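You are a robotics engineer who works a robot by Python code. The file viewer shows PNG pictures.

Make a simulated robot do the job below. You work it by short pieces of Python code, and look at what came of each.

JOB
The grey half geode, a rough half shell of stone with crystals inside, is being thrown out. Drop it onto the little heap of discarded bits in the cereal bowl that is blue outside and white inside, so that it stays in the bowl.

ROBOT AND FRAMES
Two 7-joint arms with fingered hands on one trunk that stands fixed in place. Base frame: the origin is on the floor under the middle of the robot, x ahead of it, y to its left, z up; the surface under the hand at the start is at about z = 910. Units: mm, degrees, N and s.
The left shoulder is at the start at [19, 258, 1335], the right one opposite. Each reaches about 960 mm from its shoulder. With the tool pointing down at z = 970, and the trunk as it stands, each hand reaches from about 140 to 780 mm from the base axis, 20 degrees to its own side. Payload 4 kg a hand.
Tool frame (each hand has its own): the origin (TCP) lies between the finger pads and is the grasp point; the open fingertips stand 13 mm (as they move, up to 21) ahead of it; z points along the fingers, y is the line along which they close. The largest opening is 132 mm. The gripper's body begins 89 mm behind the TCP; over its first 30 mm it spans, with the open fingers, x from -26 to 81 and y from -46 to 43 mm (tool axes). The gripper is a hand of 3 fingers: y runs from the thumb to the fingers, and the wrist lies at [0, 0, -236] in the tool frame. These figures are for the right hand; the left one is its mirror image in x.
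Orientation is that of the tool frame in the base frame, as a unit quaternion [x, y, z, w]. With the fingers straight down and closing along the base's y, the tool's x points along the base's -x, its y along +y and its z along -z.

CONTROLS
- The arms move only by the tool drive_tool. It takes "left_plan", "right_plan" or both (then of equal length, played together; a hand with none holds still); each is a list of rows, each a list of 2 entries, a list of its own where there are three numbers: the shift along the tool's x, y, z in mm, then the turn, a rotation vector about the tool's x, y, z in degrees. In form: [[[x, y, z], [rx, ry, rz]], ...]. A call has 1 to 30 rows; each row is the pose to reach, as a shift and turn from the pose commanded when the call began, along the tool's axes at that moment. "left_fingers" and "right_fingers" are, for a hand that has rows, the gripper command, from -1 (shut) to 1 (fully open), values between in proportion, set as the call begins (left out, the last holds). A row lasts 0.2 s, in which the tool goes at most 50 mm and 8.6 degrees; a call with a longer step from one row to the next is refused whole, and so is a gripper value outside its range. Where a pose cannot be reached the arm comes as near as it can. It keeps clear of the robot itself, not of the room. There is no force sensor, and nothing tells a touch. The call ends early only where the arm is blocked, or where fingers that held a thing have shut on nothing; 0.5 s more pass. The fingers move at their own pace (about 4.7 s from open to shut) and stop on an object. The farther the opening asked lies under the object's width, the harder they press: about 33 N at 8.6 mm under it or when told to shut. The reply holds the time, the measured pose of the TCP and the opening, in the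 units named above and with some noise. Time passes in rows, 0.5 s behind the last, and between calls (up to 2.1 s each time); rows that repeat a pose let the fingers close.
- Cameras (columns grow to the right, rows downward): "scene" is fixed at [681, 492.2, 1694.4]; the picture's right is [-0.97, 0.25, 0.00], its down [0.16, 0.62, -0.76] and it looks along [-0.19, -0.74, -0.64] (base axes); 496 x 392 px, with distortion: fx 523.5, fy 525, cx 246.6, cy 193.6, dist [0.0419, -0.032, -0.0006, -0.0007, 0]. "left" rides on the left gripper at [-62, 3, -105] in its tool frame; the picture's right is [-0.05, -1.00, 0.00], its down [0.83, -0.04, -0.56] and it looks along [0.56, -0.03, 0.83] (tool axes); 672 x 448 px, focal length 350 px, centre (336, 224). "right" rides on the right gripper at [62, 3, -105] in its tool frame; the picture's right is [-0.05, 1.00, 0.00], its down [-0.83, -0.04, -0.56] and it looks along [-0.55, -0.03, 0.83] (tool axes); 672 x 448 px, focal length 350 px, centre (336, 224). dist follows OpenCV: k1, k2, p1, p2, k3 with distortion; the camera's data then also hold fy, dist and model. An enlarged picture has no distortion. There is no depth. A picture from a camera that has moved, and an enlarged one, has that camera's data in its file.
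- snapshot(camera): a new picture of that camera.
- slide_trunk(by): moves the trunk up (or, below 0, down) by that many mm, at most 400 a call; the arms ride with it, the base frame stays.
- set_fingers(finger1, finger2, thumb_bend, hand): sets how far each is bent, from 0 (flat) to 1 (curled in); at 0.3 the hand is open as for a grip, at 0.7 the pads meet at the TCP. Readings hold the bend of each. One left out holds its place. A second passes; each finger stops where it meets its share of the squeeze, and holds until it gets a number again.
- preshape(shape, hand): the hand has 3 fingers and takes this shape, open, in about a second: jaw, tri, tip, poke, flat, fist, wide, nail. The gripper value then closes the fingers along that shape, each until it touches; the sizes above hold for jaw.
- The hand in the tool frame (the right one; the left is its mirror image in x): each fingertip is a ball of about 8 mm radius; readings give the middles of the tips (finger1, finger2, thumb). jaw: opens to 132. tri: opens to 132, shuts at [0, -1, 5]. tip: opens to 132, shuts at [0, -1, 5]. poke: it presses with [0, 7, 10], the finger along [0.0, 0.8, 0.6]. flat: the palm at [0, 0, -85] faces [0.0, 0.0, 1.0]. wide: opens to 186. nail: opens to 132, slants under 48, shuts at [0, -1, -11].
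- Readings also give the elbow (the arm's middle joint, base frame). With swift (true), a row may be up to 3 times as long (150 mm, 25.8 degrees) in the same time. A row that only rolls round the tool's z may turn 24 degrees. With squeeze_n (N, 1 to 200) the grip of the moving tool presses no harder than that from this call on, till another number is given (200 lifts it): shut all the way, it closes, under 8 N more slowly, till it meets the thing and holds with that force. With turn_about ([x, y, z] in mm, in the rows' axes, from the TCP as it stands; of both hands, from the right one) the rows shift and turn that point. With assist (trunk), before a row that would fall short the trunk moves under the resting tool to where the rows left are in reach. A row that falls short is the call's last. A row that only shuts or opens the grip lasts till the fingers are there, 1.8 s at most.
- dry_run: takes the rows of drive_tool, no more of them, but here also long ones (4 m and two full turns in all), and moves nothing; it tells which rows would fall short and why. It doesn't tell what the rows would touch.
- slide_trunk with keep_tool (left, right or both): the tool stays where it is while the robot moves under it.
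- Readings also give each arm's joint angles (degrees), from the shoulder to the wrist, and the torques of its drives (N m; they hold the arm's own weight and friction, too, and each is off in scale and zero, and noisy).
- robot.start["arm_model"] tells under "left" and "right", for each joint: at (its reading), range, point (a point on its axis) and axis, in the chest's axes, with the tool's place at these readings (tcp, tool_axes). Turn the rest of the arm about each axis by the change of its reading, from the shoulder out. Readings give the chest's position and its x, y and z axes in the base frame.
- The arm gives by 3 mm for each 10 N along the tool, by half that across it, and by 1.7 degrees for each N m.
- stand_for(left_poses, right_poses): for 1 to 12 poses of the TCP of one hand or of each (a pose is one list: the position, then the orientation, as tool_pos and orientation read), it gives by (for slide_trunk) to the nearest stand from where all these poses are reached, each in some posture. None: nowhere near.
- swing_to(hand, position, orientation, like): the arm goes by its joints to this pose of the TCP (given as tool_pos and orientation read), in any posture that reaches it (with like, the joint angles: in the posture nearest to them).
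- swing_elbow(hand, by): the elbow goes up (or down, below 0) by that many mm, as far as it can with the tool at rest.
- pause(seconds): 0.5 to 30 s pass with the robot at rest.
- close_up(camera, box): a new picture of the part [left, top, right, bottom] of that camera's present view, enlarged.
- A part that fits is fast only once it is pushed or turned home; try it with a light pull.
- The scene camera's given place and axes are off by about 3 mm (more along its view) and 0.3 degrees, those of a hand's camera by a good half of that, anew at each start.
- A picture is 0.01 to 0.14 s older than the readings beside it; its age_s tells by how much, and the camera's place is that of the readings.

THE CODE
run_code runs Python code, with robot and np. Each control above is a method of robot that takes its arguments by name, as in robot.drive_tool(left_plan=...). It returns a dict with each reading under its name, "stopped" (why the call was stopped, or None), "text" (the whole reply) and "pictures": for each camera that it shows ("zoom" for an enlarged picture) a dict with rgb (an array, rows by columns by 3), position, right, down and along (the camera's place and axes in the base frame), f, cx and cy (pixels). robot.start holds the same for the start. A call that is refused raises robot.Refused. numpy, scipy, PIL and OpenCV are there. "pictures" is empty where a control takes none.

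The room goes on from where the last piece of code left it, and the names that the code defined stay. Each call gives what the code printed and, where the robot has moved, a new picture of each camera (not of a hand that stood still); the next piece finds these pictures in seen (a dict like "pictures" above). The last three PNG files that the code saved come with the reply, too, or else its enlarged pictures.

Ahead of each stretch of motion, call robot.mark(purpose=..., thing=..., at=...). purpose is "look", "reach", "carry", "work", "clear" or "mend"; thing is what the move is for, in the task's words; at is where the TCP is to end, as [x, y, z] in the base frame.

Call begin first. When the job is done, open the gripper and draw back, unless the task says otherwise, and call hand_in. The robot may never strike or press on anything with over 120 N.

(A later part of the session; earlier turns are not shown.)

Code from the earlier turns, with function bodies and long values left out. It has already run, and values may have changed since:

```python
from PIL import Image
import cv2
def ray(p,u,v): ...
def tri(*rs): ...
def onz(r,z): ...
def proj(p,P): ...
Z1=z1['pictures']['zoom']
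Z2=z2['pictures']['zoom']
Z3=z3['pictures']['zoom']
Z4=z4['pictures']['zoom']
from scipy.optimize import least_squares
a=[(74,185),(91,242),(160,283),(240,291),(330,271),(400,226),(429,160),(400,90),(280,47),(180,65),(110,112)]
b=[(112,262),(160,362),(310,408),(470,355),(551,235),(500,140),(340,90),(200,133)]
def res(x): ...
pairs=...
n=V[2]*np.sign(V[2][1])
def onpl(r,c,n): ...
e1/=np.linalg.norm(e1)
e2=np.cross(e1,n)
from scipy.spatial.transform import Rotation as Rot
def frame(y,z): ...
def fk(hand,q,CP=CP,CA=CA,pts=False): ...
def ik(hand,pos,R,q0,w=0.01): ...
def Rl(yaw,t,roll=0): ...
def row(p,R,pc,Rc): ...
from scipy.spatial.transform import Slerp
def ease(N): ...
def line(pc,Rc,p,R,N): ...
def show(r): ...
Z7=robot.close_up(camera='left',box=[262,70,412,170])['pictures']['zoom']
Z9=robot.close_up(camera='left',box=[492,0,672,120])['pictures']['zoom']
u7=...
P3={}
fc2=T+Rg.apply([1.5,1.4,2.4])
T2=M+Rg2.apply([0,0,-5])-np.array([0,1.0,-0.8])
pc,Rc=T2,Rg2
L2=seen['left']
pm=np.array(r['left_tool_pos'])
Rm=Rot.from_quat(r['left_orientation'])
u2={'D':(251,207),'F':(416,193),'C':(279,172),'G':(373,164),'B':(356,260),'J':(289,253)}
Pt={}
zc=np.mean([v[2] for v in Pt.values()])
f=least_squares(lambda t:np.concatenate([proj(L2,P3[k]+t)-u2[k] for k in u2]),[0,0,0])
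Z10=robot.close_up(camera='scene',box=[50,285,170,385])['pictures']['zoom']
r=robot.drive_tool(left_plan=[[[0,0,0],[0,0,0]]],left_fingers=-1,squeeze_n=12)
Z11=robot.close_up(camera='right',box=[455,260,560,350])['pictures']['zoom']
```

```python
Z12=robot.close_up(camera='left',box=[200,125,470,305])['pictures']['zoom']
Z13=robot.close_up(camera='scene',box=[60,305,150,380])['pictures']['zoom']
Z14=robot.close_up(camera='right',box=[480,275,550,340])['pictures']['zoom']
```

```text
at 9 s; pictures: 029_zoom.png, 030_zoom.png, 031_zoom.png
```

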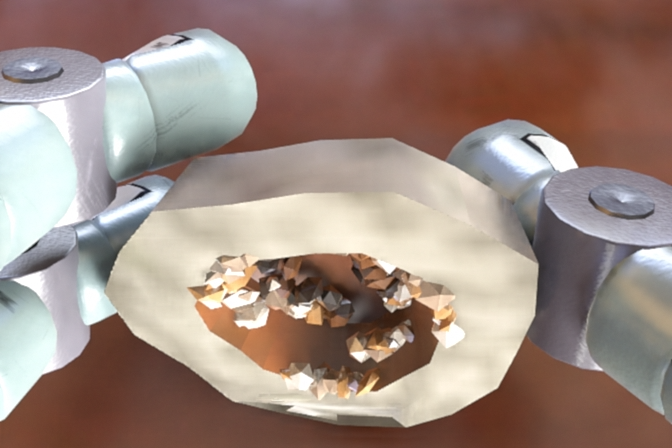

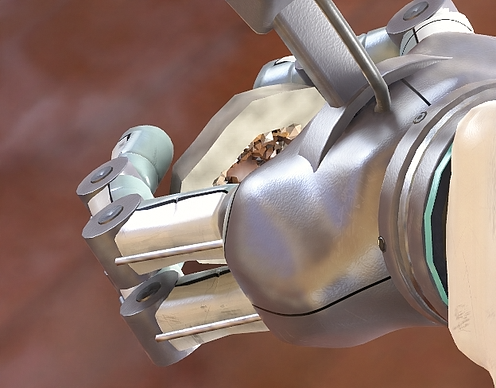

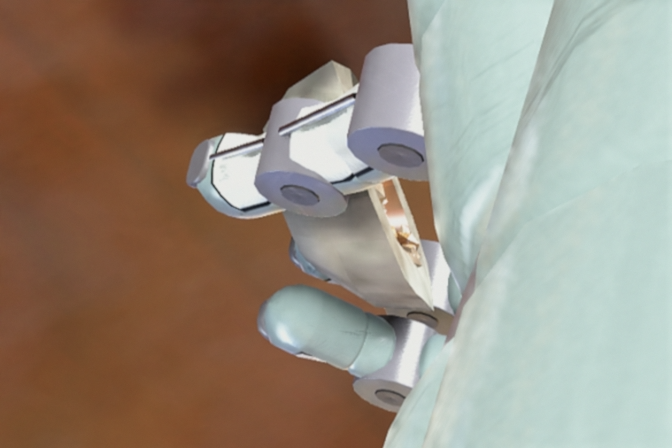

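```python
pm=np.array(r['left_tool_pos']);Rm=Rot.from_quat(r['left_orientation'])
u12={'A':(454,413),'B':(405,427),'C':(154,210),'E':(194,158),'F':(538,264),'D':(106,291),'G':(397,192),'H':(391,138),'I':(497,388),'J':(233,401)}
c3=np.mean([P3[k] for k in 'ABCFDGIJ'],0)
def pnp(Z,U,x0):
    f=least_squares(lambda x:np.concatenate([proj(Z,Rot.from_rotvec(x[3:]).apply(P3[k]-fc2)+x[:3])-U[k] for k in U]),x0);return f
f=pnp(Z12,u12,np.r_[fc2,0,0,0]);print(f.x[:3],np.degrees(f.x[3:]),np.round(f.fun))
Rq=Rot.from_rotvec(f.x[3:])
GT={}
for k in P3:
    w=Rq.apply(P3[k]-fc2)+f.x[:3];GT[k]=Rm.inv().apply(w-pm);print(k,np.round(w,1),np.round(GT[k],1),np.round(proj(Z14,w)))
print('n',Rq.apply(n),Rm.inv().apply(Rq.apply(n)),'fc tool',Rm.inv().apply(f.x[:3]-pm))
print(r['text'])
```

```text
[7.66146304e+02 2.83603696e-01 1.01996464e+03] [-5.40232924  7.20937617 -3.68501475] [-2.  1.  1.  0.  0.  3.  2.  3. -3. -1.  1.  3. -4. -0. 13. -8. -4. -1.
 -3.  0.]
A [744.   -6.  998.7] [ 32.1 -18.9 -10.2] [337.  60.]
B [ 7.483e+02 -5.000e-01  9.972e+02] [ 34.4 -12.1 -11. ] [354.  69.]
C [ 785.7    5.8 1035.8] [ -7.   21.7 -19.3] [419. 314.]
E [ 788.7   -3.9 1030.6] [-8.2 18.4 -8.4] [361. 306.]
F [ 747.7  -16.8 1036.4] [ -5.  -22.4 -23.1] [357. 199.]
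D [ 789.6   14.6 1018.7] [  9.7  30.1 -13.4] [420. 265.]
G [ 764.3  -10.4 1043.9] [-13.8  -5.2 -23.5] [384. 279.]
H [ 770.6  -23.1 1032.3] [-12.4  -7.6  -5.5] [295. 260.]
I [ 741.9   -9.7 1010.7] [ 21.3 -22.7 -15.7] [345.  92.]
J [772.2  12.8 994.2] [34.9 15.  -6.4] [382. 133.]
n [-0.47564326  0.82610091  0.30219328] [ 0.29897643  0.10383172 -0.94859479] fc tool [ 10.06024598   2.69365805 -15.94754565]
clock: 9.4
left_tool_pos: [775.1, -16.5, 1019.0]
left_orientation: [0.401, 0.792, -0.209, 0.41]
left_width: 31.5
left_shape: jaw
left_bend: [0.65, 0.61, 0.61]
left_fingertips: [[-12.1, 18.3, 4.5], [12.5, 24.2, 3.4], [-0.1, -20.9, 1.5]]
left_joint angles: [65.8, 13.9, -70.3, 40.1, -72.7, 35.9, -145.1]
left_joint torques: [25.19, -0.35, 7.97, 5.02, 1.17, -0.64, 0.06]
left_elbow: [328.7, 310.7, 1199.4]
right_tool_pos: [412.8, -266.9, 1294.5]
right_orientation: [0.0, 1.0, 0.001, 0.0]
right_width: 132.1
right_shape: jaw
right_bend: [0.3, 0.3, 0.3]
right_fingertips: [[11.9, 73.8, 4.1], [-11.7, 73.5, 5.7], [0.1, -74.2, 4.3]]
right_joint angles: [-11.7, 135.8, 23.0, 108.4, -46.5, 80.1, 119.6]
right_joint torques: [11.57, 6.25, 7.98, -5.09, 0.83, -0.04, 0.05]
right_elbow: [104.1, -488.3, 1573.1]
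left joints allow a turn about the tool's z of: [20.0, -360.0]
trunk travel left (down, up): [-361.0, 100.0]
chest position: [-15.9, -1.9, 1335.6]
chest axes: [[0.9995, 0.0, -0.0307], [0.0, 1.0, 0.0008], [0.0307, -0.0008, 0.9995]]
at 9 s; pictures: none, as the robot has not moved
```

```python
# finger outline at 76 mm opening, for the clearance in the bowl
pm2=np.array([775.3,-16.7,1017.7])
for nm,u,x in (('f1 distal knuckle',(137,153),-22),('f1 mid knuckle',(40,219),-23),('th distal',(508,208),-10),('th mid',(617,286),-11),('f1 d edge',(104,160),-22),('th d edge',(542,220),-10),('th m edge',(671,310),-11)):
    o,d=ray(L2,*u);o=Rm.inv().apply(o-pm2);d=Rm.inv().apply(d);print(nm,np.round(o+d*(x-o[0])/d[0],1))
pl=T2+[-10,-12,50];R1=Rl(-52,47)
plan=line(pc,Rc,pl,R1,6)
d=robot.dry_run(left_plan=plan);print(d['text'])
if 'every row is in reach' in d['text']:
    robot.mark(purpose='carry',thing='grey half geode',at=[686,-195,1065])
    r=robot.drive_tool(left_plan=plan);show(r);pc,Rc=pl,R1
    Z15=robot.close_up(camera='left',box=[200,125,470,305])['pictures']['zoom']
```

```text
f1 distal knuckle [-22.   55.6 -15.9]
f1 mid knuckle [-23.   57.2 -50.4]
th distal [-10.  -50.8 -15.6]
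th mid [-11.  -60.8 -49.3]
f1 d edge [-22.   61.4 -21.3]
th d edge [-10.  -58.2 -21.5]
th m edge [-11.  -67.6 -55.8]
every row is in reach
left fingertips at the last pose, as now bent (base frame): [[785.0, -26.0, 1074.0], [780.0, -10.0, 1056.0], [750.0, -42.0, 1066.0]]
stopped in row 4 (left hand): the held thing left the tool; the commanded pose is now the measured one {'clock': 10.6, 'left_tool_pos': [769.1, -23.4, 1050.0], 'left_orientation': [0.401, 0.813, -0.185, 0.38], 'left_width': 14.6, 'left_bend': [0.71, 0.68, 0.67], 'left_fingertips': [[-11.9, 5.9, 2.2], [12.1, 11.8, 2.6], [-0.3, -8.9, -0.1]], 'left_joint angles': [72.2, 15.3, -76.2, 44.2, -78.8, 38.9, -130.9], 'left_joint torques': [24.65, -1.39, 8.7, 4.28, 1.23, -0.59, -0.05], 'left_elbow': [340.6, 319.2, 1232.8], 'chest position': [-16.3, -2.2, 1335.6]}
at 11 s; pictures: scene, left, 034_zoom.png
```

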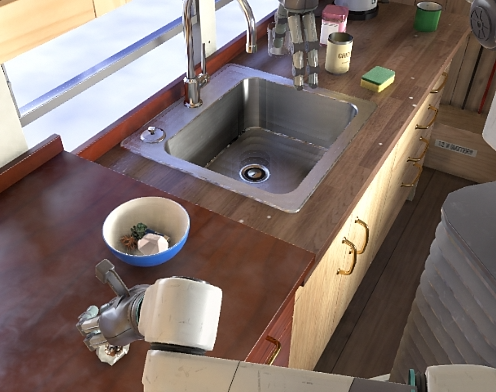

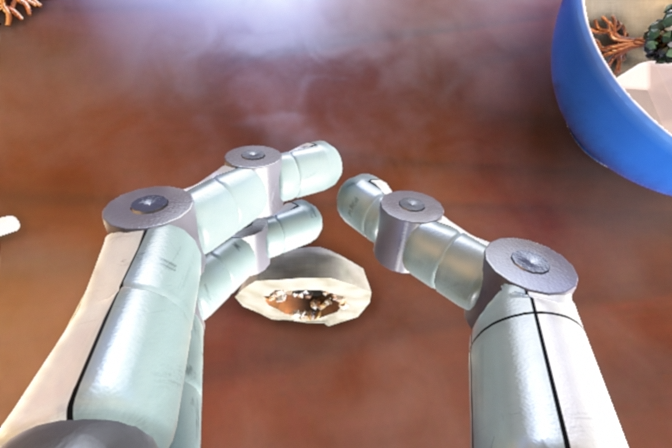

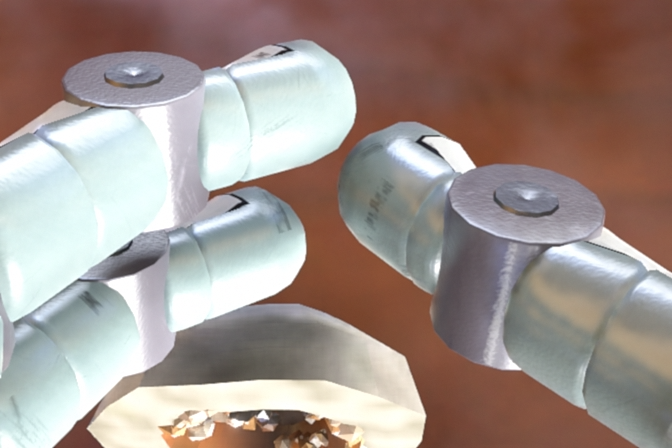

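```python
Z16=robot.close_up(camera='left',box=[220,228,388,340])['pictures']['zoom']
Z17=robot.close_up(camera='scene',box=[70,310,150,375])['pictures']['zoom']
Z18=robot.close_up(camera='right',box=[480,270,560,350])['pictures']['zoom']
print(r['text'])
```

```text
clock: 10.6
left_tool_pos: [769.1, -23.4, 1050.0]
left_orientation: [0.401, 0.813, -0.185, 0.38]
left_width: 14.6
left_shape: jaw
left_bend: [0.71, 0.68, 0.67]
left_fingertips: [[-11.9, 5.9, 2.2], [12.1, 11.8, 2.6], [-0.3, -8.9, -0.1]]
left_joint angles: [72.2, 15.3, -76.2, 44.2, -78.8, 38.9, -130.9]
left_joint torques: [24.65, -1.39, 8.7, 4.28, 1.23, -0.59, -0.05]
left_elbow: [340.6, 319.2, 1232.8]
right_tool_pos: [411.5, -266.9, 1293.4]
right_orientation: [-0.001, 1.0, 0.001, 0.0]
right_width: 132.1
right_shape: jaw
right_bend: [0.3, 0.3, 0.3]
right_fingertips: [[11.9, 73.8, 4.1], [-11.7, 73.5, 5.7], [0.1, -74.2, 4.3]]
right_joint angles: [-11.8, 135.8, 23.0, 108.4, -46.5, 80.1, 119.6]
right_joint torques: [11.65, 6.39, 7.76, -5.63, 0.79, -0.1, 0.08]
right_elbow: [104.1, -488.3, 1573.1]
left joints allow a turn about the tool's z of: [40.0, -310.0]
trunk travel left (down, up): [-362.0, 100.0]
chest position: [-16.3, -2.2, 1335.6]
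chest axes: [[0.9995, 0.0001, -0.0303], [0.0, 1.0, 0.001], [0.0303, -0.001, 0.9995]]
stopped in row 4 (left hand): the held thing left the tool; the commanded pose is now the measured one
at 11 s; pictures: 036_zoom.png, 037_zoom.png, 038_zoom.png
```

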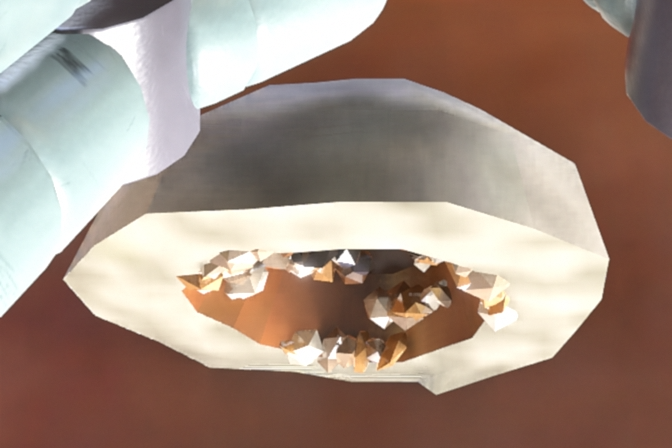

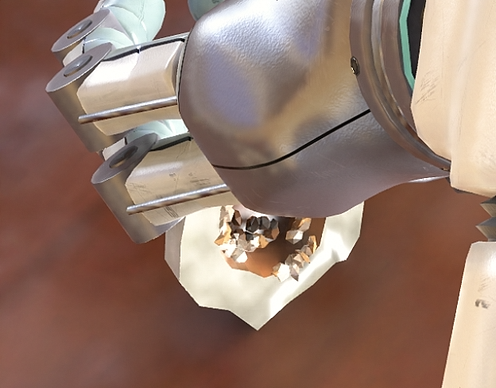

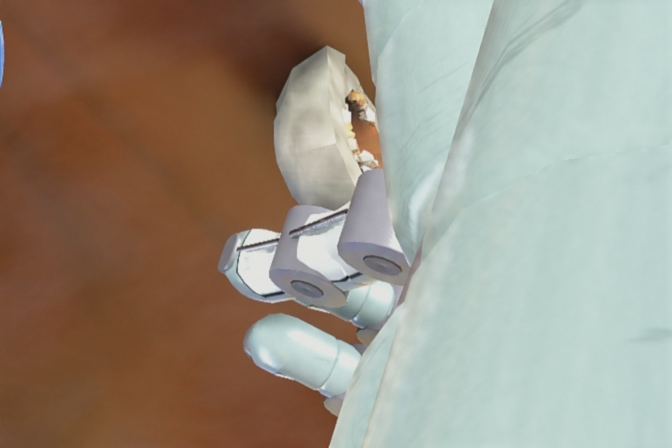

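```python
pm=np.array(r['left_tool_pos']);Rm=Rot.from_quat(r['left_orientation'])
u16={'B':(436,394),'C':(146,214),'F':(609,259),'D':(64,278),'G':(446,202),'I':(553,357),'J':(208,367)}
f=pnp(Z16,u16,np.r_[fc2,0,0,0]);print('free',f.x[:3],np.degrees(f.x[3:]),np.round(f.fun))
def mv(x,Pk): return Rot.from_euler('z',x[2],degrees=True).apply(Pk-fc2)+fc2+[x[0],x[1],0]
g=least_squares(lambda x:np.concatenate([proj(Z16,mv(x,P3[k]))-u16[k] for k in u16]),[0,0,0]);print('planar',g.x,np.round(g.fun),fc2)
# differential check by the two still cameras
for k,u in (('J',(257,329)),('B',(346,260)),('D',(179,276))): print(k,'scene',np.round(onz(ray(Z17,*u),P3[k][2])-onz(ray(Z1,*pairs[k][0]),P3[k][2]),1),np.round(mv(g.x,P3[k])-P3[k],1))
for k,u in (('A',(327,46)),('B',(345,55))): print(k,'right',np.round(onz(ray(Z18,*u),P3[k][2])-onz(ray(Z3,*pairs[k][1]),P3[k][2]),1),np.round(mv(g.x,P3[k])-P3[k],1))
Rz=Rot.from_euler('z',g.x[2],degrees=True);n2=Rz.apply(n);e1b=Rz.apply(e1);e2b=Rz.apply(e2);fc3=mv(g.x,fc2);print(fc3,n2,np.degrees(np.arctan2(e1b[1],e1b[0])))
# profile of the back: silhouette rays' nearest points to the axis
def prof(Z,us,c_,n_,a_,b_):
    for u in us:
        o,d=ray(Z,*u);w=d-n_*(d@n_);w/=np.linalg.norm(w);p=onpl((o,d),c_,w)-c_
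        print(u,'e1,e2,depth',np.round([p@a_,p@b_,-p@n_],1))
prof(Z3,[(319,109),(276,138),(257,180),(253,228),(256,252),(275,295),(355,353),(410,359)],fc2,n,e1,e2)
prof(Z16,[(120,188),(200,115),(275,84),(405,79),(490,115),(575,163)],fc3,n2,e1b,e2b)
print('hole',[np.round([(onpl(ray(Z7,*u),fc2,n)-fc2)@e for e in (e1,e2)]).tolist() for u in [(207,230),(215,268),(262,325),(375,352),(437,310),(470,240),(440,190),(390,158),(300,165),(240,175)]])
print('rim',{k:np.round([(P3[k]-fc2)@e for e in (e1,e2,n)],1).tolist() for k in P3})
qn=np.array(r['left_joint angles'])
G2=fc3-9*n2
for yaw in (22,27,32):
  for t in (45,50,55,60):
    for ro in (0,):
        R_=Rl(yaw,t,ro);q,e=ik('left',G2+R_.apply([0,0,-4]),R_,qn);print(yaw,t,np.round(q),round(e,1),round(np.degrees(np.arccos(R_.apply([0,1,0])@n2))))
```

```text
free [ 758.47005026    7.17121734 1015.48823786] [-0.96415945 -0.37037288  0.46835377] [ 2. -1. -1.  0.  0.  0.  0.  1.  1. -1. -3.  2.  0. -0.]
planar [-16.58260582  21.08538849   0.55856033] [ 1.  3. -1. -3.  2. -2. -2.  1.  3. -5. -2.  4. -2.  4.] [ 774.96719778  -13.85772292 1016.26806487]
J scene [-15.7  21.8   0. ] [-16.7  21.2   0. ]
B scene [-15.3  21.6   0. ] [-16.6  20.9   0. ]
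D scene [-15.8  20.4   0. ] [-16.7  21.3   0. ]
A right [-14.5  20.1   0. ] [-16.5  20.9   0. ]
B right [-14.6  20.4  -0. ] [-16.6  20.9   0. ]
[ 758.38459196    7.22766557 1016.26806487] [-0.57301419  0.75797712  0.31164951] 37.088486234106576
(319, 109) e1,e2,depth [-20.6 -25.9  -0.4]
(276, 138) e1,e2,depth [-17.8 -22.7  10.9]
(257, 180) e1,e2,depth [-12.5 -16.4  18.1]
(253, 228) e1,e2,depth [-6.1 -8.3 22.4]
(256, 252) e1,e2,depth [-2.9 -4.  23.5]
(275, 295) e1,e2,depth [ 3.   4.3 22.2]
(355, 353) e1,e2,depth [11.3 17.1  8.8]
(410, 359) e1,e2,depth [12.9 19.7 -2.2]
(120, 188) e1,e2,depth [22.7  5.3  9.1]
(200, 115) e1,e2,depth [16.1  2.9 19.4]
(275, 84) e1,e2,depth [ 8.6  1.  24.8]
(405, 79) e1,e2,depth [-6.  -0.1 27. ]
(490, 115) e1,e2,depth [-15.8   0.9  22.3]
(575, 163) e1,e2,depth [-25.    3.1  15.6]
hole [[16.0, 1.0], [15.0, -5.0], [9.0, -15.0], [-7.0, -18.0], [-15.0, -10.0], [-17.0, 1.0], [-13.0, 9.0], [-6.0, 13.0], [5.0, 11.0], [12.0, 10.0]]
rim {'A': [-18.5, -25.3, -1.1], 'B': [-11.7, -26.5, 1.0], 'C': [16.7, 19.6, 0.1], 'E': [14.8, 17.3, -11.0], 'F': [-27.1, 13.1, -0.3], 'D': [27.3, 3.1, 0.3], 'G': [-11.0, 23.9, -0.8], 'H': [-10.8, 17.0, -17.7], 'I': [-24.0, -14.0, 0.5], 'J': [15.7, -24.7, -0.3]}
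22 45 [  86.   -6. -101.   36. -130.   64.  -11.] 0.0 23
22 50 [  84.   -6. -100.   40. -139.   66.   -6.] 0.0 23
22 55 [  83.   -5.  -98.   43. -147.   68.   -1.] 0.0 23
22 60 [  81.   -5.  -97.   45. -155.   70.    2.] 0.0 23
27 45 [  86.  -11. -106.   28. -125.   65.   -9.] 0.0 21
27 50 [  86.  -11. -106.   32. -132.   66.   -3.] 0.0 21
27 55 [  85.  -11. -105.   34. -140.   68.    1.] 0.0 21
27 60 [  83.  -11. -106.   36. -146.   69.    6.] 0.0 21
32 45 [  85.  -18. -110.   17. -120.   66.   -9.] 0.0 19
32 50 [  85.  -18. -111.   20. -125.   66.   -4.] 0.0 19
32 55 [  85.  -18. -113.   22. -131.   67.    1.] 0.0 19
32 60 [  84.  -19. -115.   23. -136.   68.    6.] 0.0 19
at 11 s; pictures: none, as the robot has not moved
```

```python
Z19=robot.close_up(camera='left',box=[462,0,672,140])['pictures']['zoom']
def corr(Zs,Zref,idx):
    A=np.array([ray(Zref,*pairs[k][idx])[1] for k in P3]).mean(0);B=np.array([(P3[k]-Zref['position'])/np.linalg.norm(P3[k]-Zref['position']) for k in P3]).mean(0)
    Rc_=Rot.from_rotvec(np.cross(A,B));print(np.degrees(Rc_.as_rotvec()))
    return Rc_
Cs=corr(None,Z1,0);Cr=corr(None,Z3,1)
def fix(Z,C):
    Z=dict(Z)
    for k in('right','down','along'):Z[k]=C.apply(np.array(Z[k],float))
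    return Z
def res(x):
    return [np.linalg.norm(onz(ray(P_,*u),x[2])[:2]-x[:2])-x[3] for P_,L in((fix(Z2,Cs),a),(fix(Z4,Cr),b)) for u in L]
fb=least_squares(res,[690,-190,1060,80]);print(fb.x,np.round(fb.fun,1));bowl=fb.x
th=np.radians(np.arange(0,360,3));rimP=np.c_[bowl[0]+bowl[3]*np.cos(th),bowl[1]+bowl[3]*np.sin(th),np.full(len(th),bowl[2])]
im=np.ascontiguousarray(Z19['rgb']).copy()
for u in proj(Z19,rimP):
    if abs(u).max()<3000: cv2.circle(im,(int(u[0]),int(u[1])),2,(255,0,0),-1)
Image.fromarray(im).save('rim.png')
for yaw,t in ((28,52),(30,52),(30,55),(32,55)):
    zt=Rl(yaw,t).apply([0,0,1]);R_=frame(n2,zt);M_=fc3-12*n2+2*zt;T_=M_-3.5*zt
    q,e=ik('left',T_,R_,qn)
    dm=min(np.linalg.norm(rimP-(T_-s*zt),axis=1).min() for s in range(60,260,10))
    print(yaw,t,np.round(T_,1),np.round(q),round(e,1),'mis',round(np.degrees(np.arcsin(zt@n2)),1),'axis-rim',round(dm),'tips z',[round((T_+R_.apply(v))[2],1) for v in([12,20,4],[0,-38,4])])
```

```text
[ 0.22643422  0.06753572 -0.01954034]
[ 0.00902654 -0.16771304 -0.09728819]
[ 685.0240387  -192.675772   1059.89525779   74.52510613] [ 1.1  1.9  0.5 -0.5 -0.3  0.8 -0.3 -0.1  1.7  2.3  0.9 -2.  -2.2 -1.8
 -2.3  1.3 -0.3  0.2 -1. ]
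28 52 [ 764.2   -2.4 1013.5] [  85.  -14. -109.   28. -131.   65.  -11.] 0.0 mis -18.1 axis-rim 76 tips z [np.float64(1004.2), np.float64(1006.2)]
30 52 [ 764.2   -2.5 1013.5] [  85.  -17. -111.   23. -128.   65.  -13.] 0.0 mis -16.5 axis-rim 73 tips z [np.float64(1004.5), np.float64(1005.6)]
30 55 [ 764.2   -2.5 1013.4] [  85.  -17. -112.   24. -132.   66.  -10.] 0.0 mis -16.0 axis-rim 69 tips z [np.float64(1004.7), np.float64(1005.0)]
32 55 [ 764.2   -2.5 1013.4] [  84.  -20. -115.   18. -128.   65.  -12.] 0.0 mis -14.3 axis-rim 66 tips z [np.float64(1005.0), np.float64(1004.4)]
at 11 s; pictures: rim.png
```

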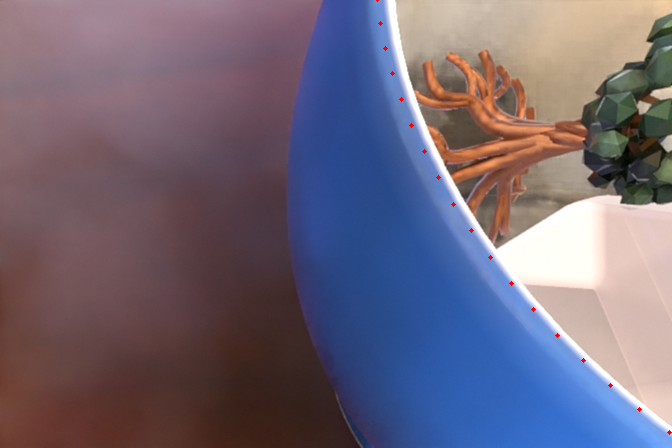

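```python
zt=Rl(30,55).apply([0,0,1]);Rg3=frame(n2,zt);T3=fc3-12*n2-1.5*zt
pre3=T3+58*(0.82*e2b-0.57*e1b)
pc,Rc=pm.copy(),Rm
N=17;sl=Slerp([0,1],Rot.concatenate([Rc,Rg3]));poses=[]
for i,s in enumerate(ease(N)):
    u=(i+1)/N
    poses.append((pc+(pre3-pc)*s+[0,0,14*np.sin(np.pi*u**0.6)],sl(min(s,1))))
plan=[row(p,R,pc,Rc) for p,R in poses]
def handpts(w):
    L=[]
    for x,sg in((-12,1),(12,1),(0,-1)):
        k=[np.array([x,sg*(w/2+8),5.]),np.array([x,sg*(27+0.35*w),-14.]),np.array([x,sg*(46+0.18*w),-49.])]
        for s in(0,.5,1):L+= [k[0]+(k[1]-k[0])*s,k[1]+(k[2]-k[1])*s]
    return np.array(L)
gp=np.array([fc3+27*(np.cos(a_)*(np.cos(b_)*e1b+np.sin(b_)*e2b)-0.93*np.sin(a_)*n2) for a_ in np.radians(range(0,91,15)) for b_ in np.radians(range(0,360,15))])
print([round(np.linalg.norm((p+R.apply(handpts(min(64,14.6+5.6*(i+1)))))[:,None]-gp[None],axis=2).min()-10) for i,(p,R) in enumerate([(pc,Rc)]+poses)])
d=robot.dry_run(left_plan=plan+[row(T3,Rg3,pc,Rc)]);print(d['text'],pre3,T3)
if 'every row is in reach' in d['text']:
    robot.mark(purpose='mend',thing='grey half geode',at=np.round(T3,1).tolist())
    r=robot.drive_tool(left_plan=plan,left_fingers=-0.03);show(r);pc,Rc=pre3,Rg3;print(Rg3.as_quat())
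```

```text
[-1, 5, 7, 8, 9, 9, 8, 7, 8, 10, 11, 14, 16, 18, 19, 20, 20, 19]
every row is in reach
left fingertips at the last pose, as now bent (base frame): [[772.0, 8.0, 1021.0], [756.0, 10.0, 1002.0], [772.0, -11.0, 1009.0]] [ 746.7629244   -34.24280656 1058.58001096] [ 764.19665254   -2.48242395 1013.38863546]
None {'clock': 14.8, 'left_tool_pos': [748.0, -35.3, 1057.8], 'left_orientation': [-0.144, 0.876, 0.163, 0.43], 'left_width': 63.1, 'left_bend': [0.51, 0.51, 0.51], 'left_fingertips': [[-12.1, 39.3, 4.6], [11.6, 40.7, 4.8], [-0.2, -41.0, 4.1]], 'left_joint angles': [86.0, -14.3, -97.4, 33.6, -143.7, 75.8, -11.6], 'left_joint torques': [23.73, -1.01, 6.4, 0.5, -0.16, -0.1, -0.01], 'left_elbow': [338.2, 146.7, 1300.1], 'chest position': [-16.7, -1.8, 1335.8]}
[-0.14427957  0.87519805  0.1627549   0.43211413]
at 15 s; pictures: scene, left
```

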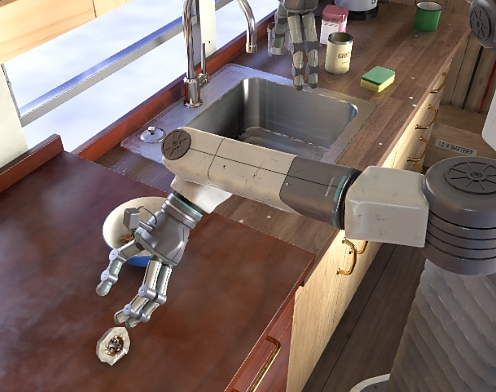

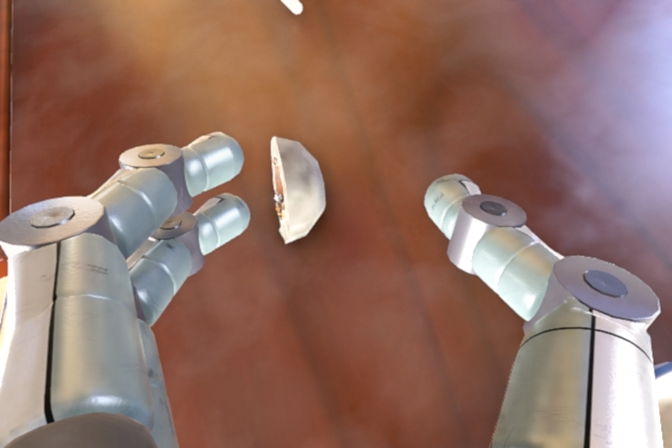

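```python
Z20=robot.close_up(camera='left',box=[200,122,401,256])['pictures']['zoom']
im=np.ascontiguousarray(Z20['rgb']).copy()
for k in P3:
    u=proj(Z20,mv(g.x,P3[k]));cv2.circle(im,(int(u[0]),int(u[1])),3,(255,0,0),-1);cv2.putText(im,k,(int(u[0])+4,int(u[1])),0,0.45,(0,0,255),1)
for dd in (0,12,24):
    u=proj(Z20,fc3-dd*n2);cv2.circle(im,(int(u[0]),int(u[1])),4,(0,200,0),-1)
Image.fromarray(im).save('ov.png')
Z21=robot.close_up(camera='right',box=[280,180,580,400])['pictures']['zoom'];Image.fromarray(Z21['rgb']).save('side.png')
```

```text
at 15 s; pictures: ov.png, side.png
```

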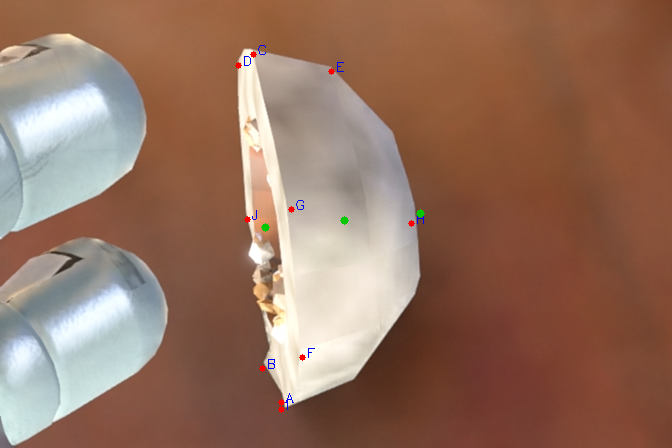

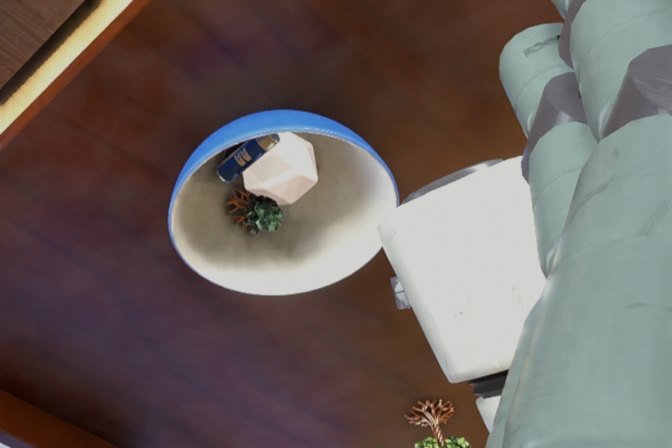

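```python
T3c=T3+[-0.4,0.4,0.6]
robot.mark(purpose='mend',thing='grey half geode',at=np.round(T3c,1).tolist())
r=robot.drive_tool(left_plan=line(pc,Rc,T3c,Rg3,6),left_fingers=-0.22);show(r);pc,Rc=T3c,Rg3
Image.fromarray(r['pictures']['left']['rgb']).save('before.png') if r['pictures'] else None
if r['stopped'] is None and np.linalg.norm(np.array(r['left_tool_pos'])-T3)<3.5:
    r=robot.drive_tool(left_plan=[[[0,0,0],[0,0,0]]],left_fingers=-1,squeeze_n=15);show(r)
    Z22=robot.close_up(camera='left',box=[200,110,470,290])['pictures']['zoom'];Image.fromarray(Z22['rgb']).save('after.png')
    Z23=robot.close_up(camera='scene',box=[65,290,175,377])['pictures']['zoom'];Image.fromarray(Z23['rgb']).save('after_s.png')
```

```text
None {'clock': 16.4, 'left_tool_pos': [764.1, -3.3, 1012.4], 'left_orientation': [-0.143, 0.876, 0.163, 0.431], 'left_width': 50.3, 'left_bend': [0.55, 0.54, 0.55], 'left_fingertips': [[-11.6, 33.4, 5.2], [11.7, 34.4, 5.3], [0.5, -34.6, 3.9]], 'left_joint angles': [82.0, -13.6, -98.8, 28.9, -145.3, 69.7, -11.6], 'left_joint torques': [23.82, -2.36, 5.51, 0.13, -0.17, -0.07, 0.02], 'left_elbow': [335.7, 145.6, 1276.9], 'chest position': [-16.6, -1.4, 1335.8]}
None {'clock': 18.3, 'left_tool_pos': [764.0, -3.1, 1012.8], 'left_orientation': [-0.143, 0.876, 0.163, 0.431], 'left_width': 18.9, 'left_bend': [0.65, 0.64, 0.65], 'left_fingertips': [[-12.1, 16.9, 5.4], [11.5, 18.1, 4.8], [-0.3, -16.3, 2.9]], 'left_joint angles': [82.1, -13.5, -98.8, 29.0, -145.3, 69.7, -11.6], 'left_joint torques': [23.89, -2.01, 5.47, 0.43, -0.03, -0.09, -0.02], 'left_elbow': [335.7, 145.6, 1276.9], 'chest position': [-16.7, -1.5, 1335.8]}
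at 18 s; pictures: scene, left, after.png, after_s.png
```

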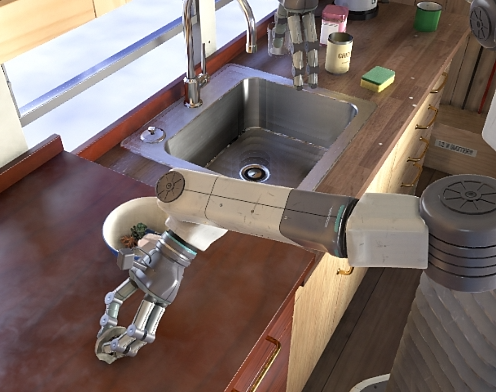

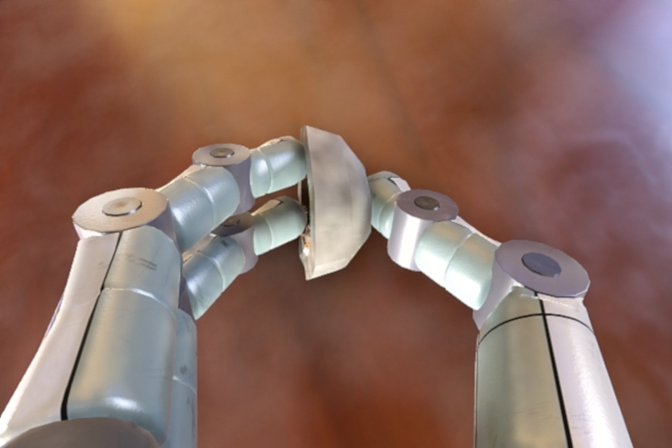

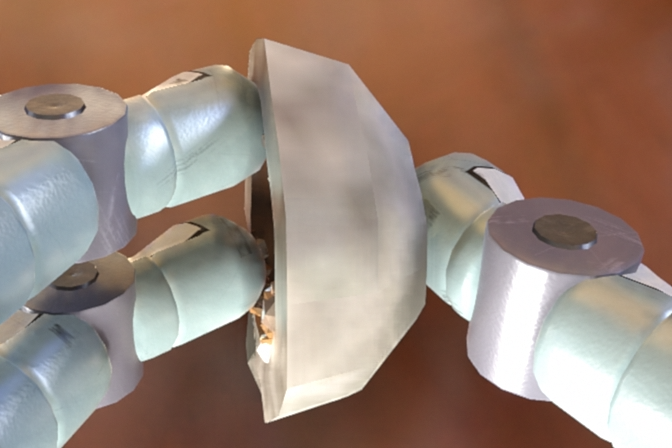

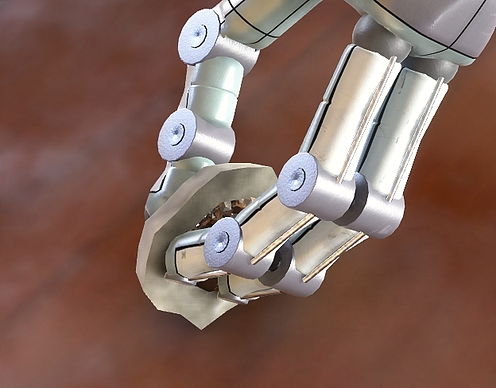

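```python
Z2f=fix(Z2,Cs);Z4f=fix(Z4,Cr)
print('foliage',tri(ray(Z2f,222,188),ray(Z4f,295,253)))
print('battery',tri(ray(Z2f,297,203),ray(Z4f,262,143)))
print('roots',tri(ray(Z2f,187,230),ray(Z19,480,140)))
print('crystal v1',tri(ray(Z2f,298,228),ray(Z9,575,83)))
print('crystal v2',tri(ray(Z2f,312,209),ray(Z9,632,72)))
print('crystal c',tri(ray(Z2f,279,250),ray(Z4f,326,163)))
Z24=robot.close_up(camera='right',box=[355,232,445,302])['pictures']['zoom']
Image.fromarray(Z24['rgb']).save('h1.png')
Image.fromarray(Z2['rgb'][130:310,120:380]).resize((1040,720),Image.LANCZOS).save('h2.png')
```

```text
foliage (array([ 699.58353284, -200.10418306, 1040.27666508]), [1.5, 1.5])
battery (array([ 668.79566213, -209.56558626, 1014.79624346]), [1.3, 1.3])
roots (array([ 719.05586092, -207.84417311, 1012.98500579]), [0.1, 0.1])
crystal v1 (array([ 671.11981794, -169.98456504, 1039.34048572]), [0.5, 0.5])
crystal v2 (array([ 663.92699433, -183.15253461, 1036.30563421]), [0.4, 0.4])
crystal c (array([ 680.45633575, -185.19748377, 1012.71475755]), [0.6, 0.6])
at 18 s; pictures: h1.png, h2.png
```

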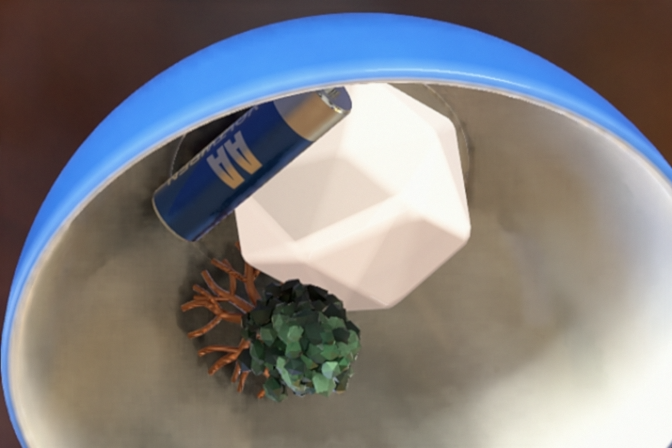

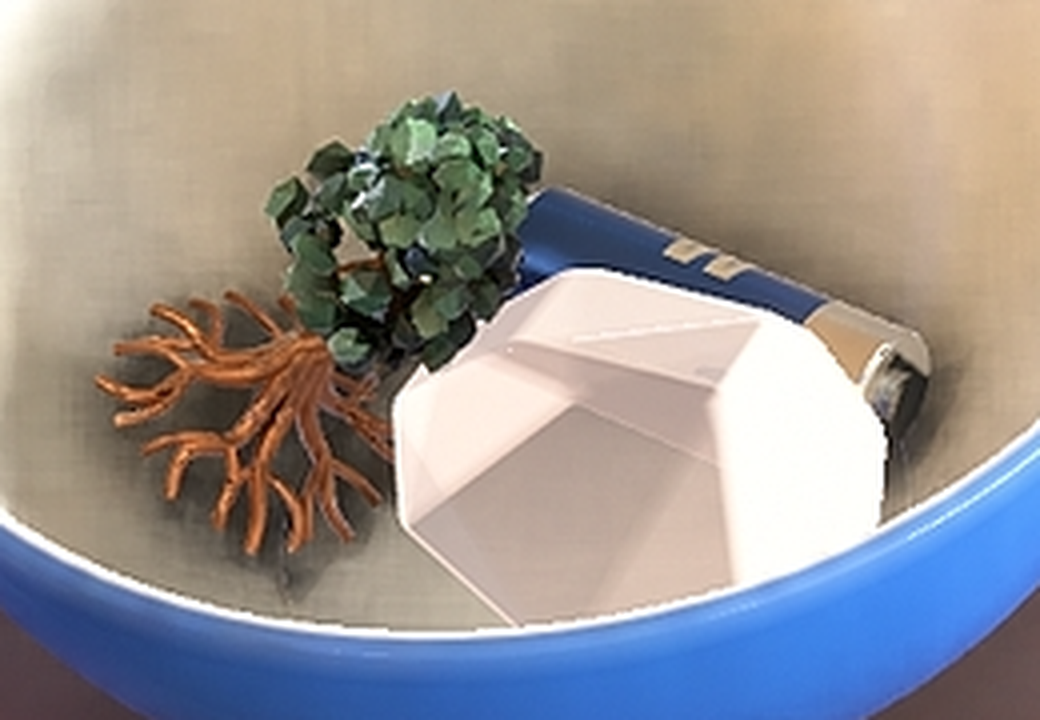

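```python
Z24f=fix(Z24,Cr)
b1=tri(ray(Z24f,178,216),ray(Z2f,250,186));b2=tri(ray(Z24f,322,110),ray(Z2f,340,225));print(b1,b2)
bd=b1[0]-b2[0];print(np.degrees(np.arctan2(bd[1],bd[0])),np.linalg.norm(bd))
hov=np.array([662,-205,1118.]);Rh=Rl(-42,35)
B=[pc,pc+[-8,-8,105],np.array([680,-170,1150.]),hov]
def bez(B,s): return (1-s)**3*B[0]+3*(1-s)**2*s*B[1]+3*(1-s)*s*s*B[2]+s**3*B[3]
N=19;sl=Slerp([0,1],Rot.concatenate([Rc,Rh]))
poses=[(bez(B,s),sl(min(s,1))) for s in ease(N)]
print([round(np.linalg.norm(rimP-p,axis=1).min()-29) for p,R in poses])
print([round(min(np.linalg.norm(rimP-(p+R.apply([0,0,-s])),axis=1).min() for s in range(60,260,10))) for p,R in poses])
plan=[row(p,R,pc,Rc) for p,R in poses]
d=robot.dry_run(left_plan=plan+[row([662,-207,1066],Rh,pc,Rc)]);print(d['text'])
if 'every row is in reach' in d['text']:
    robot.mark(purpose='carry',thing='grey half geode',at=[662,-207,1066])
    r=robot.drive_tool(left_plan=plan);show(r);pc,Rc=hov,Rh
```

```text
(array([ 687.3929428 , -225.696551  , 1013.65153397]), [2.4, 2.4]) (array([ 653.78795264, -193.40488426, 1015.07420743]), [1.2, 1.2])
-43.85824361853111 46.62693539577225
[110, 107, 102, 95, 86, 75, 62, 49, 39, 35, 38, 46, 55, 61, 59, 55, 50, 48, 47]
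[71, 76, 83, 89, 94, 95, 96, 98, 102, 107, 112, 116, 118, 118, 117, 115, 112, 111, 110]
every row is in reach
left fingertips at the last pose, as now bent (base frame): [[683.0, -203.0, 1068.0], [669.0, -189.0, 1054.0], [653.0, -220.0, 1063.0]]
None {'clock': 22.5, 'left_tool_pos': [662.1, -204.1, 1117.2], 'left_orientation': [0.341, 0.89, -0.109, 0.282], 'left_width': 18.6, 'left_bend': [0.65, 0.64, 0.65], 'left_fingertips': [[-12.1, 16.9, 5.4], [11.5, 18.1, 4.8], [-0.3, -16.3, 2.9]], 'left_joint angles': [86.0, -4.0, -81.5, 48.8, -106.8, 58.3, -78.1], 'left_joint torques': [24.77, -1.91, 10.08, 2.63, 0.98, -0.66, 0.09], 'left_elbow': [351.7, 205.9, 1311.0], 'chest position': [-16.5, -1.6, 1335.8]}
at 22 s; pictures: scene, left
```

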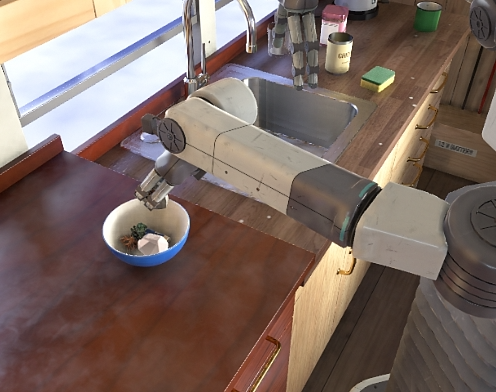

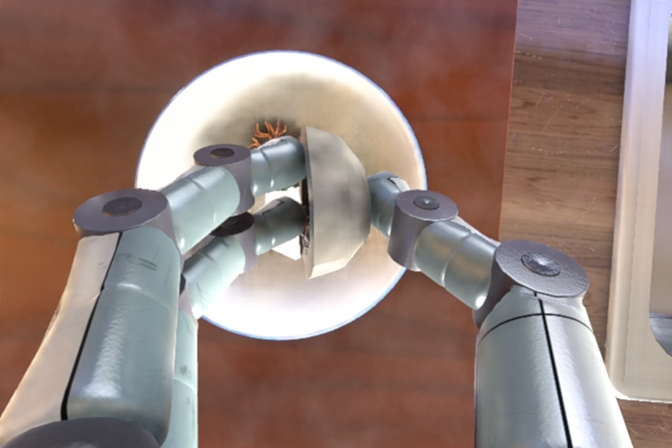

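```python
L5=seen['left'];pm=np.array(r['left_tool_pos']);Rm=Rot.from_quat(r['left_orientation'])
cl=[(136,180),(160,113),(220,64),(283,50),(350,67),(405,120),(426,185),(385,296),(335,330),(275,340),(215,324)]
def res(x):
    return [np.linalg.norm(onz(ray(P_,*u),x[2])[:2]-x[:2])-x[3] for P_,L in((Z2f,a),(Z4f,b),(L5,cl),(L5,cl)) for u in L]
fb=least_squares(res,bowl);print(fb.x,np.round(fb.fun[-11:],1));bowl=fb.x
rimP=np.c_[bowl[0]+(bowl[3]-1.5)*np.cos(th),bowl[1]+(bowl[3]-1.5)*np.sin(th),np.full(len(th),bowl[2])]
# crystal corners (right cam zoom <-> scene zoom)
h2=lambda u,v:(120+u/4,130+v/4)
CV=[]
for u,v in (((403,207),(716,392)),((392,193),(760,322)),((303,253),(510,345)),((243,258),(575,270)),((388,308),(403,527))):
    x,e=tri(ray(Z24f,*u),ray(Z2f,*h2(*v)));print(np.round(x,1),e);CV.append(x)
# geode in the hand
Rg_=Rot.from_quat([-0.143,0.876,0.163,0.431]);pg_=np.array([764.0,-3.1,1012.8])
gT=Rg_.inv().apply(gp-pg_)
im=np.ascontiguousarray(L5['rgb']).copy()
for u in proj(L5,pm+Rm.apply(gT)): cv2.circle(im,(int(u[0]),int(u[1])),1,(255,0,0),-1)
Image.fromarray(im).save('ov.png')
Z25=robot.close_up(camera='scene',box=[85,165,215,270])['pictures']['zoom']
im=np.ascontiguousarray(Z25['rgb']).copy()
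for u in proj(fix(Z25,Cs),pm+Rm.apply(gT[:24])): cv2.circle(im,(int(u[0]),int(u[1])),1,(255,0,0),-1)
Image.fromarray(im).save('ov2.png')
Z26=robot.close_up(camera='right',box=[290,220,530,400])['pictures']['zoom'];Image.fromarray(Z26['rgb']).save('ov3.png')
hh=np.array([np.cos(np.radians(-42)),np.sin(np.radians(-42)),0]);yy=np.array([-hh[1],hh[0],0]);bc=np.r_[bowl[:2],0]
loc=lambda p:np.round([(p-bc)@hh,(p-bc)@yy,p[2]],1)
fol=np.array([699.6,-200.1,1040.3])
print('tcp',loc(pm),'fol',loc(fol),'bat',loc(b1[0]),loc(b2[0]),[loc(x).tolist() for x in CV])
for h_,y_,z_ in ((-9,-24,1066),(-9,-26,1064),(-12,-26,1064),(-9,-24,1062)):
    p=bc+h_*hh+y_*yy+[0,0,z_];gw=p+Rh.apply(gT);hw=p+Rh.apply(handpts(42))
    print(h_,y_,z_,np.round(p,1),'geode low',round(gw[:,2].min()),'geode-foliage',round(np.linalg.norm(gw-fol,axis=1).min()-14),'hand-rim',round(np.linalg.norm(hw[:,None]-rimP[None],axis=2).min()-12),'hand-fol',round(np.linalg.norm(hw-fol,axis=1).min()-22),'hand low',round(hw[:,2].min()-8))
```

```text
[ 684.72746994 -191.99711599 1059.98152906   73.90703302] [-0.4 -0.3 -1.  -0.8 -0.7 -1.1 -0.8 -0.4  0.1  0.1 -0.1]
[ 670.7 -178.5 1030.7] [0.5, 0.5]
[ 664.1 -182.5 1035. ] [1.5, 1.5]
[ 690.9 -198.4 1022.6] [1.5, 1.5]
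[ 685.4 -210.3 1024.7] [2.4, 2.4]
[ 706.7 -177.3 1021.5] [1.0, 1.0]
tcp [  -8.7  -24.1 1117.2] fol [  16.5    3.9 1040.3] bat [  24.5  -23.3 1013.7] [ -22.1  -21.7 1015.1] [[-19.5, 0.6, 1030.7], [-21.7, -6.7, 1035.0], [8.9, -0.6, 1022.6], [12.7, -13.2, 1024.7], [6.5, 25.7, 1021.5]]
-9 -24 1066 [ 662.  -203.8 1066. ] geode low 1041 geode-foliage 1 hand-rim 3 hand-fol 9 hand low 1047
-9 -26 1064 [ 660.6 -205.3 1064. ] geode low 1039 geode-foliage 1 hand-rim 1 hand-fol 7 hand low 1045
-12 -26 1064 [ 658.4 -203.3 1064. ] geode low 1039 geode-foliage 3 hand-rim 0 hand-fol 9 hand low 1045
-9 -24 1062 [ 662.  -203.8 1062. ] geode low 1037 geode-foliage -1 hand-rim 1 hand-fol 6 hand low 1043
at 22 s; pictures: ov.png, ov2.png, ov3.png
```

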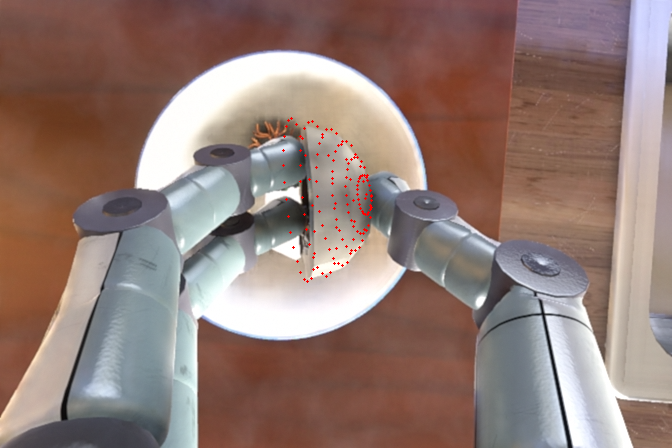

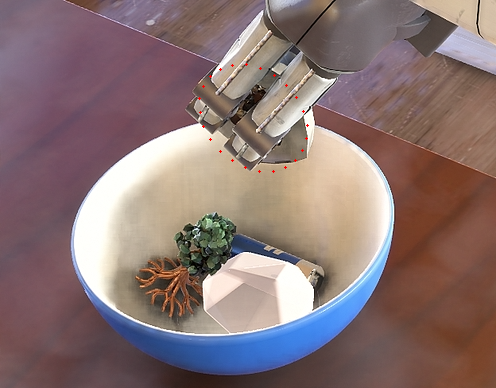

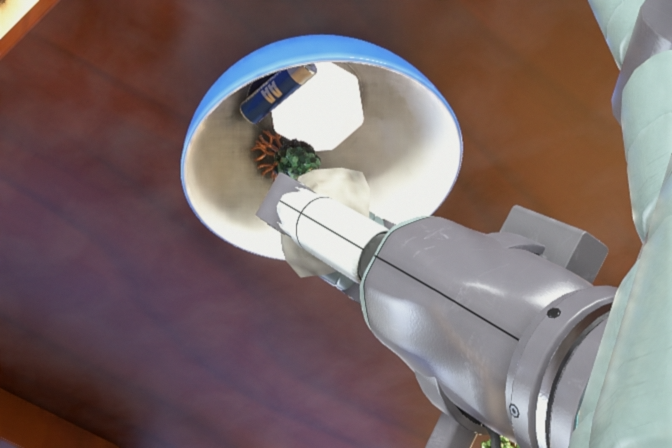

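```python
rel=bc-9*hh-22.5*yy+[0,0,1066]
robot.mark(purpose='carry',thing='grey half geode',at=np.round(rel,1).tolist())
r=robot.drive_tool(left_plan=line(pc,Rc,rel,Rh,6));show(r);pc=rel
if r['stopped'] is None:
    robot.mark(purpose='clear',thing='grey half geode',at=np.round(rel,1).tolist())
    r=robot.drive_tool(left_plan=[[[0,0,0],[0,0,0]]],left_fingers=-0.42);show(r)
Z25=robot.close_up(camera='scene',box=[85,165,215,270])['pictures']['zoom']
```

```text
None {'clock': 24.1, 'left_tool_pos': [662.1, -203.3, 1065.5], 'left_orientation': [0.341, 0.89, -0.109, 0.282], 'left_width': 18.6, 'left_bend': [0.65, 0.64, 0.65], 'left_fingertips': [[-12.1, 16.9, 5.4], [11.5, 18.1, 4.8], [-0.3, -16.3, 2.9]], 'left_joint angles': [82.0, -4.3, -83.6, 47.5, -108.5, 54.0, -78.3], 'left_joint torques': [23.43, -2.99, 10.05, 2.11, 1.0, -0.89, -0.12], 'left_elbow': [350.5, 202.2, 1284.8], 'chest position': [-16.6, -1.5, 1335.8]}
None {'clock': 25.3, 'left_tool_pos': [662.2, -203.7, 1065.2], 'left_orientation': [0.341, 0.89, -0.109, 0.282], 'left_width': 38.3, 'left_bend': [0.59, 0.58, 0.58], 'left_fingertips': [[-12.2, 26.4, 4.7], [11.6, 26.9, 4.7], [-0.1, -28.2, 3.9]], 'left_joint angles': [82.0, -4.4, -83.6, 47.3, -108.4, 54.0, -78.5], 'left_joint torques': [23.43, -2.49, 9.27, 2.91, 0.89, -0.61, -0.03], 'left_elbow': [348.5, 203.7, 1285.5], 'chest position': [-16.6, -1.5, 1335.8]}
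at 25 s; pictures: scene, left, 058_zoom.png
```

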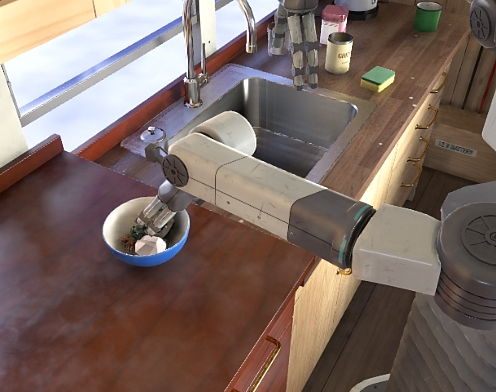

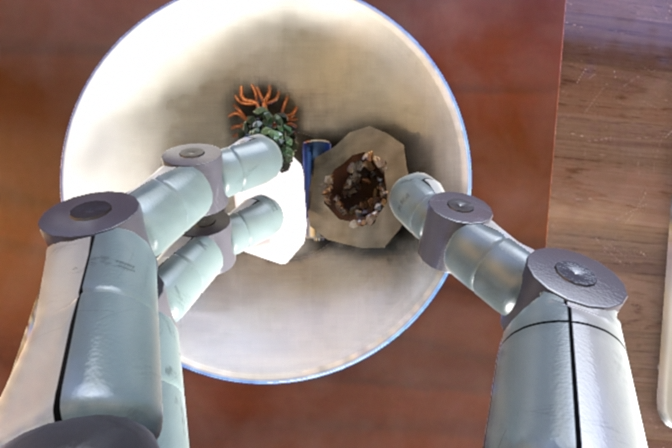

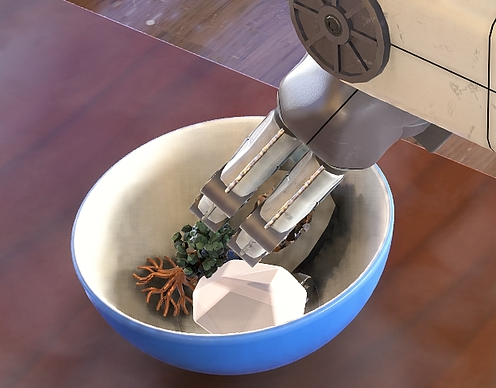

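```python
out=pc+[-35,65,125]
plan=line(pc,Rc,out,Rh,10)
d=robot.dry_run(left_plan=plan);print(d['text'])
if 'every row is in reach' in d['text']:
    robot.mark(purpose='clear',thing='grey half geode',at=np.round(out,1).tolist())
    r=robot.drive_tool(left_plan=plan,left_fingers=1);show(r);pc=out
Z27=robot.close_up(camera='scene',box=[90,185,200,280])['pictures']['zoom']
Z28=robot.close_up(camera='right',box=[330,220,480,335])['pictures']['zoom']
```

```text
every row is in reach
left fingertips at the last pose, as now bent (base frame): [[655.0, -126.0, 1193.0], [641.0, -113.0, 1179.0], [611.0, -160.0, 1187.0]]
None {'clock': 28.0, 'left_tool_pos': [627.7, -138.3, 1192.5], 'left_orientation': [0.341, 0.89, -0.109, 0.282], 'left_width': 132.0, 'left_bend': [0.3, 0.3, 0.29], 'left_fingertips': [[-12.5, 73.8, 5.7], [11.9, 74.1, 6.1], [-0.4, -75.3, 4.3]], 'left_joint angles': [91.5, 10.3, -79.9, 69.4, -104.2, 65.6, -71.7], 'left_joint torques': [22.7, -0.8, 11.04, 1.26, 0.84, -0.65, 0.0], 'left_elbow': [359.3, 286.6, 1339.6], 'chest position': [-16.4, -2.8, 1334.8]}
at 28 s; pictures: scene, left, 062_zoom.png, 063_zoom.png
```

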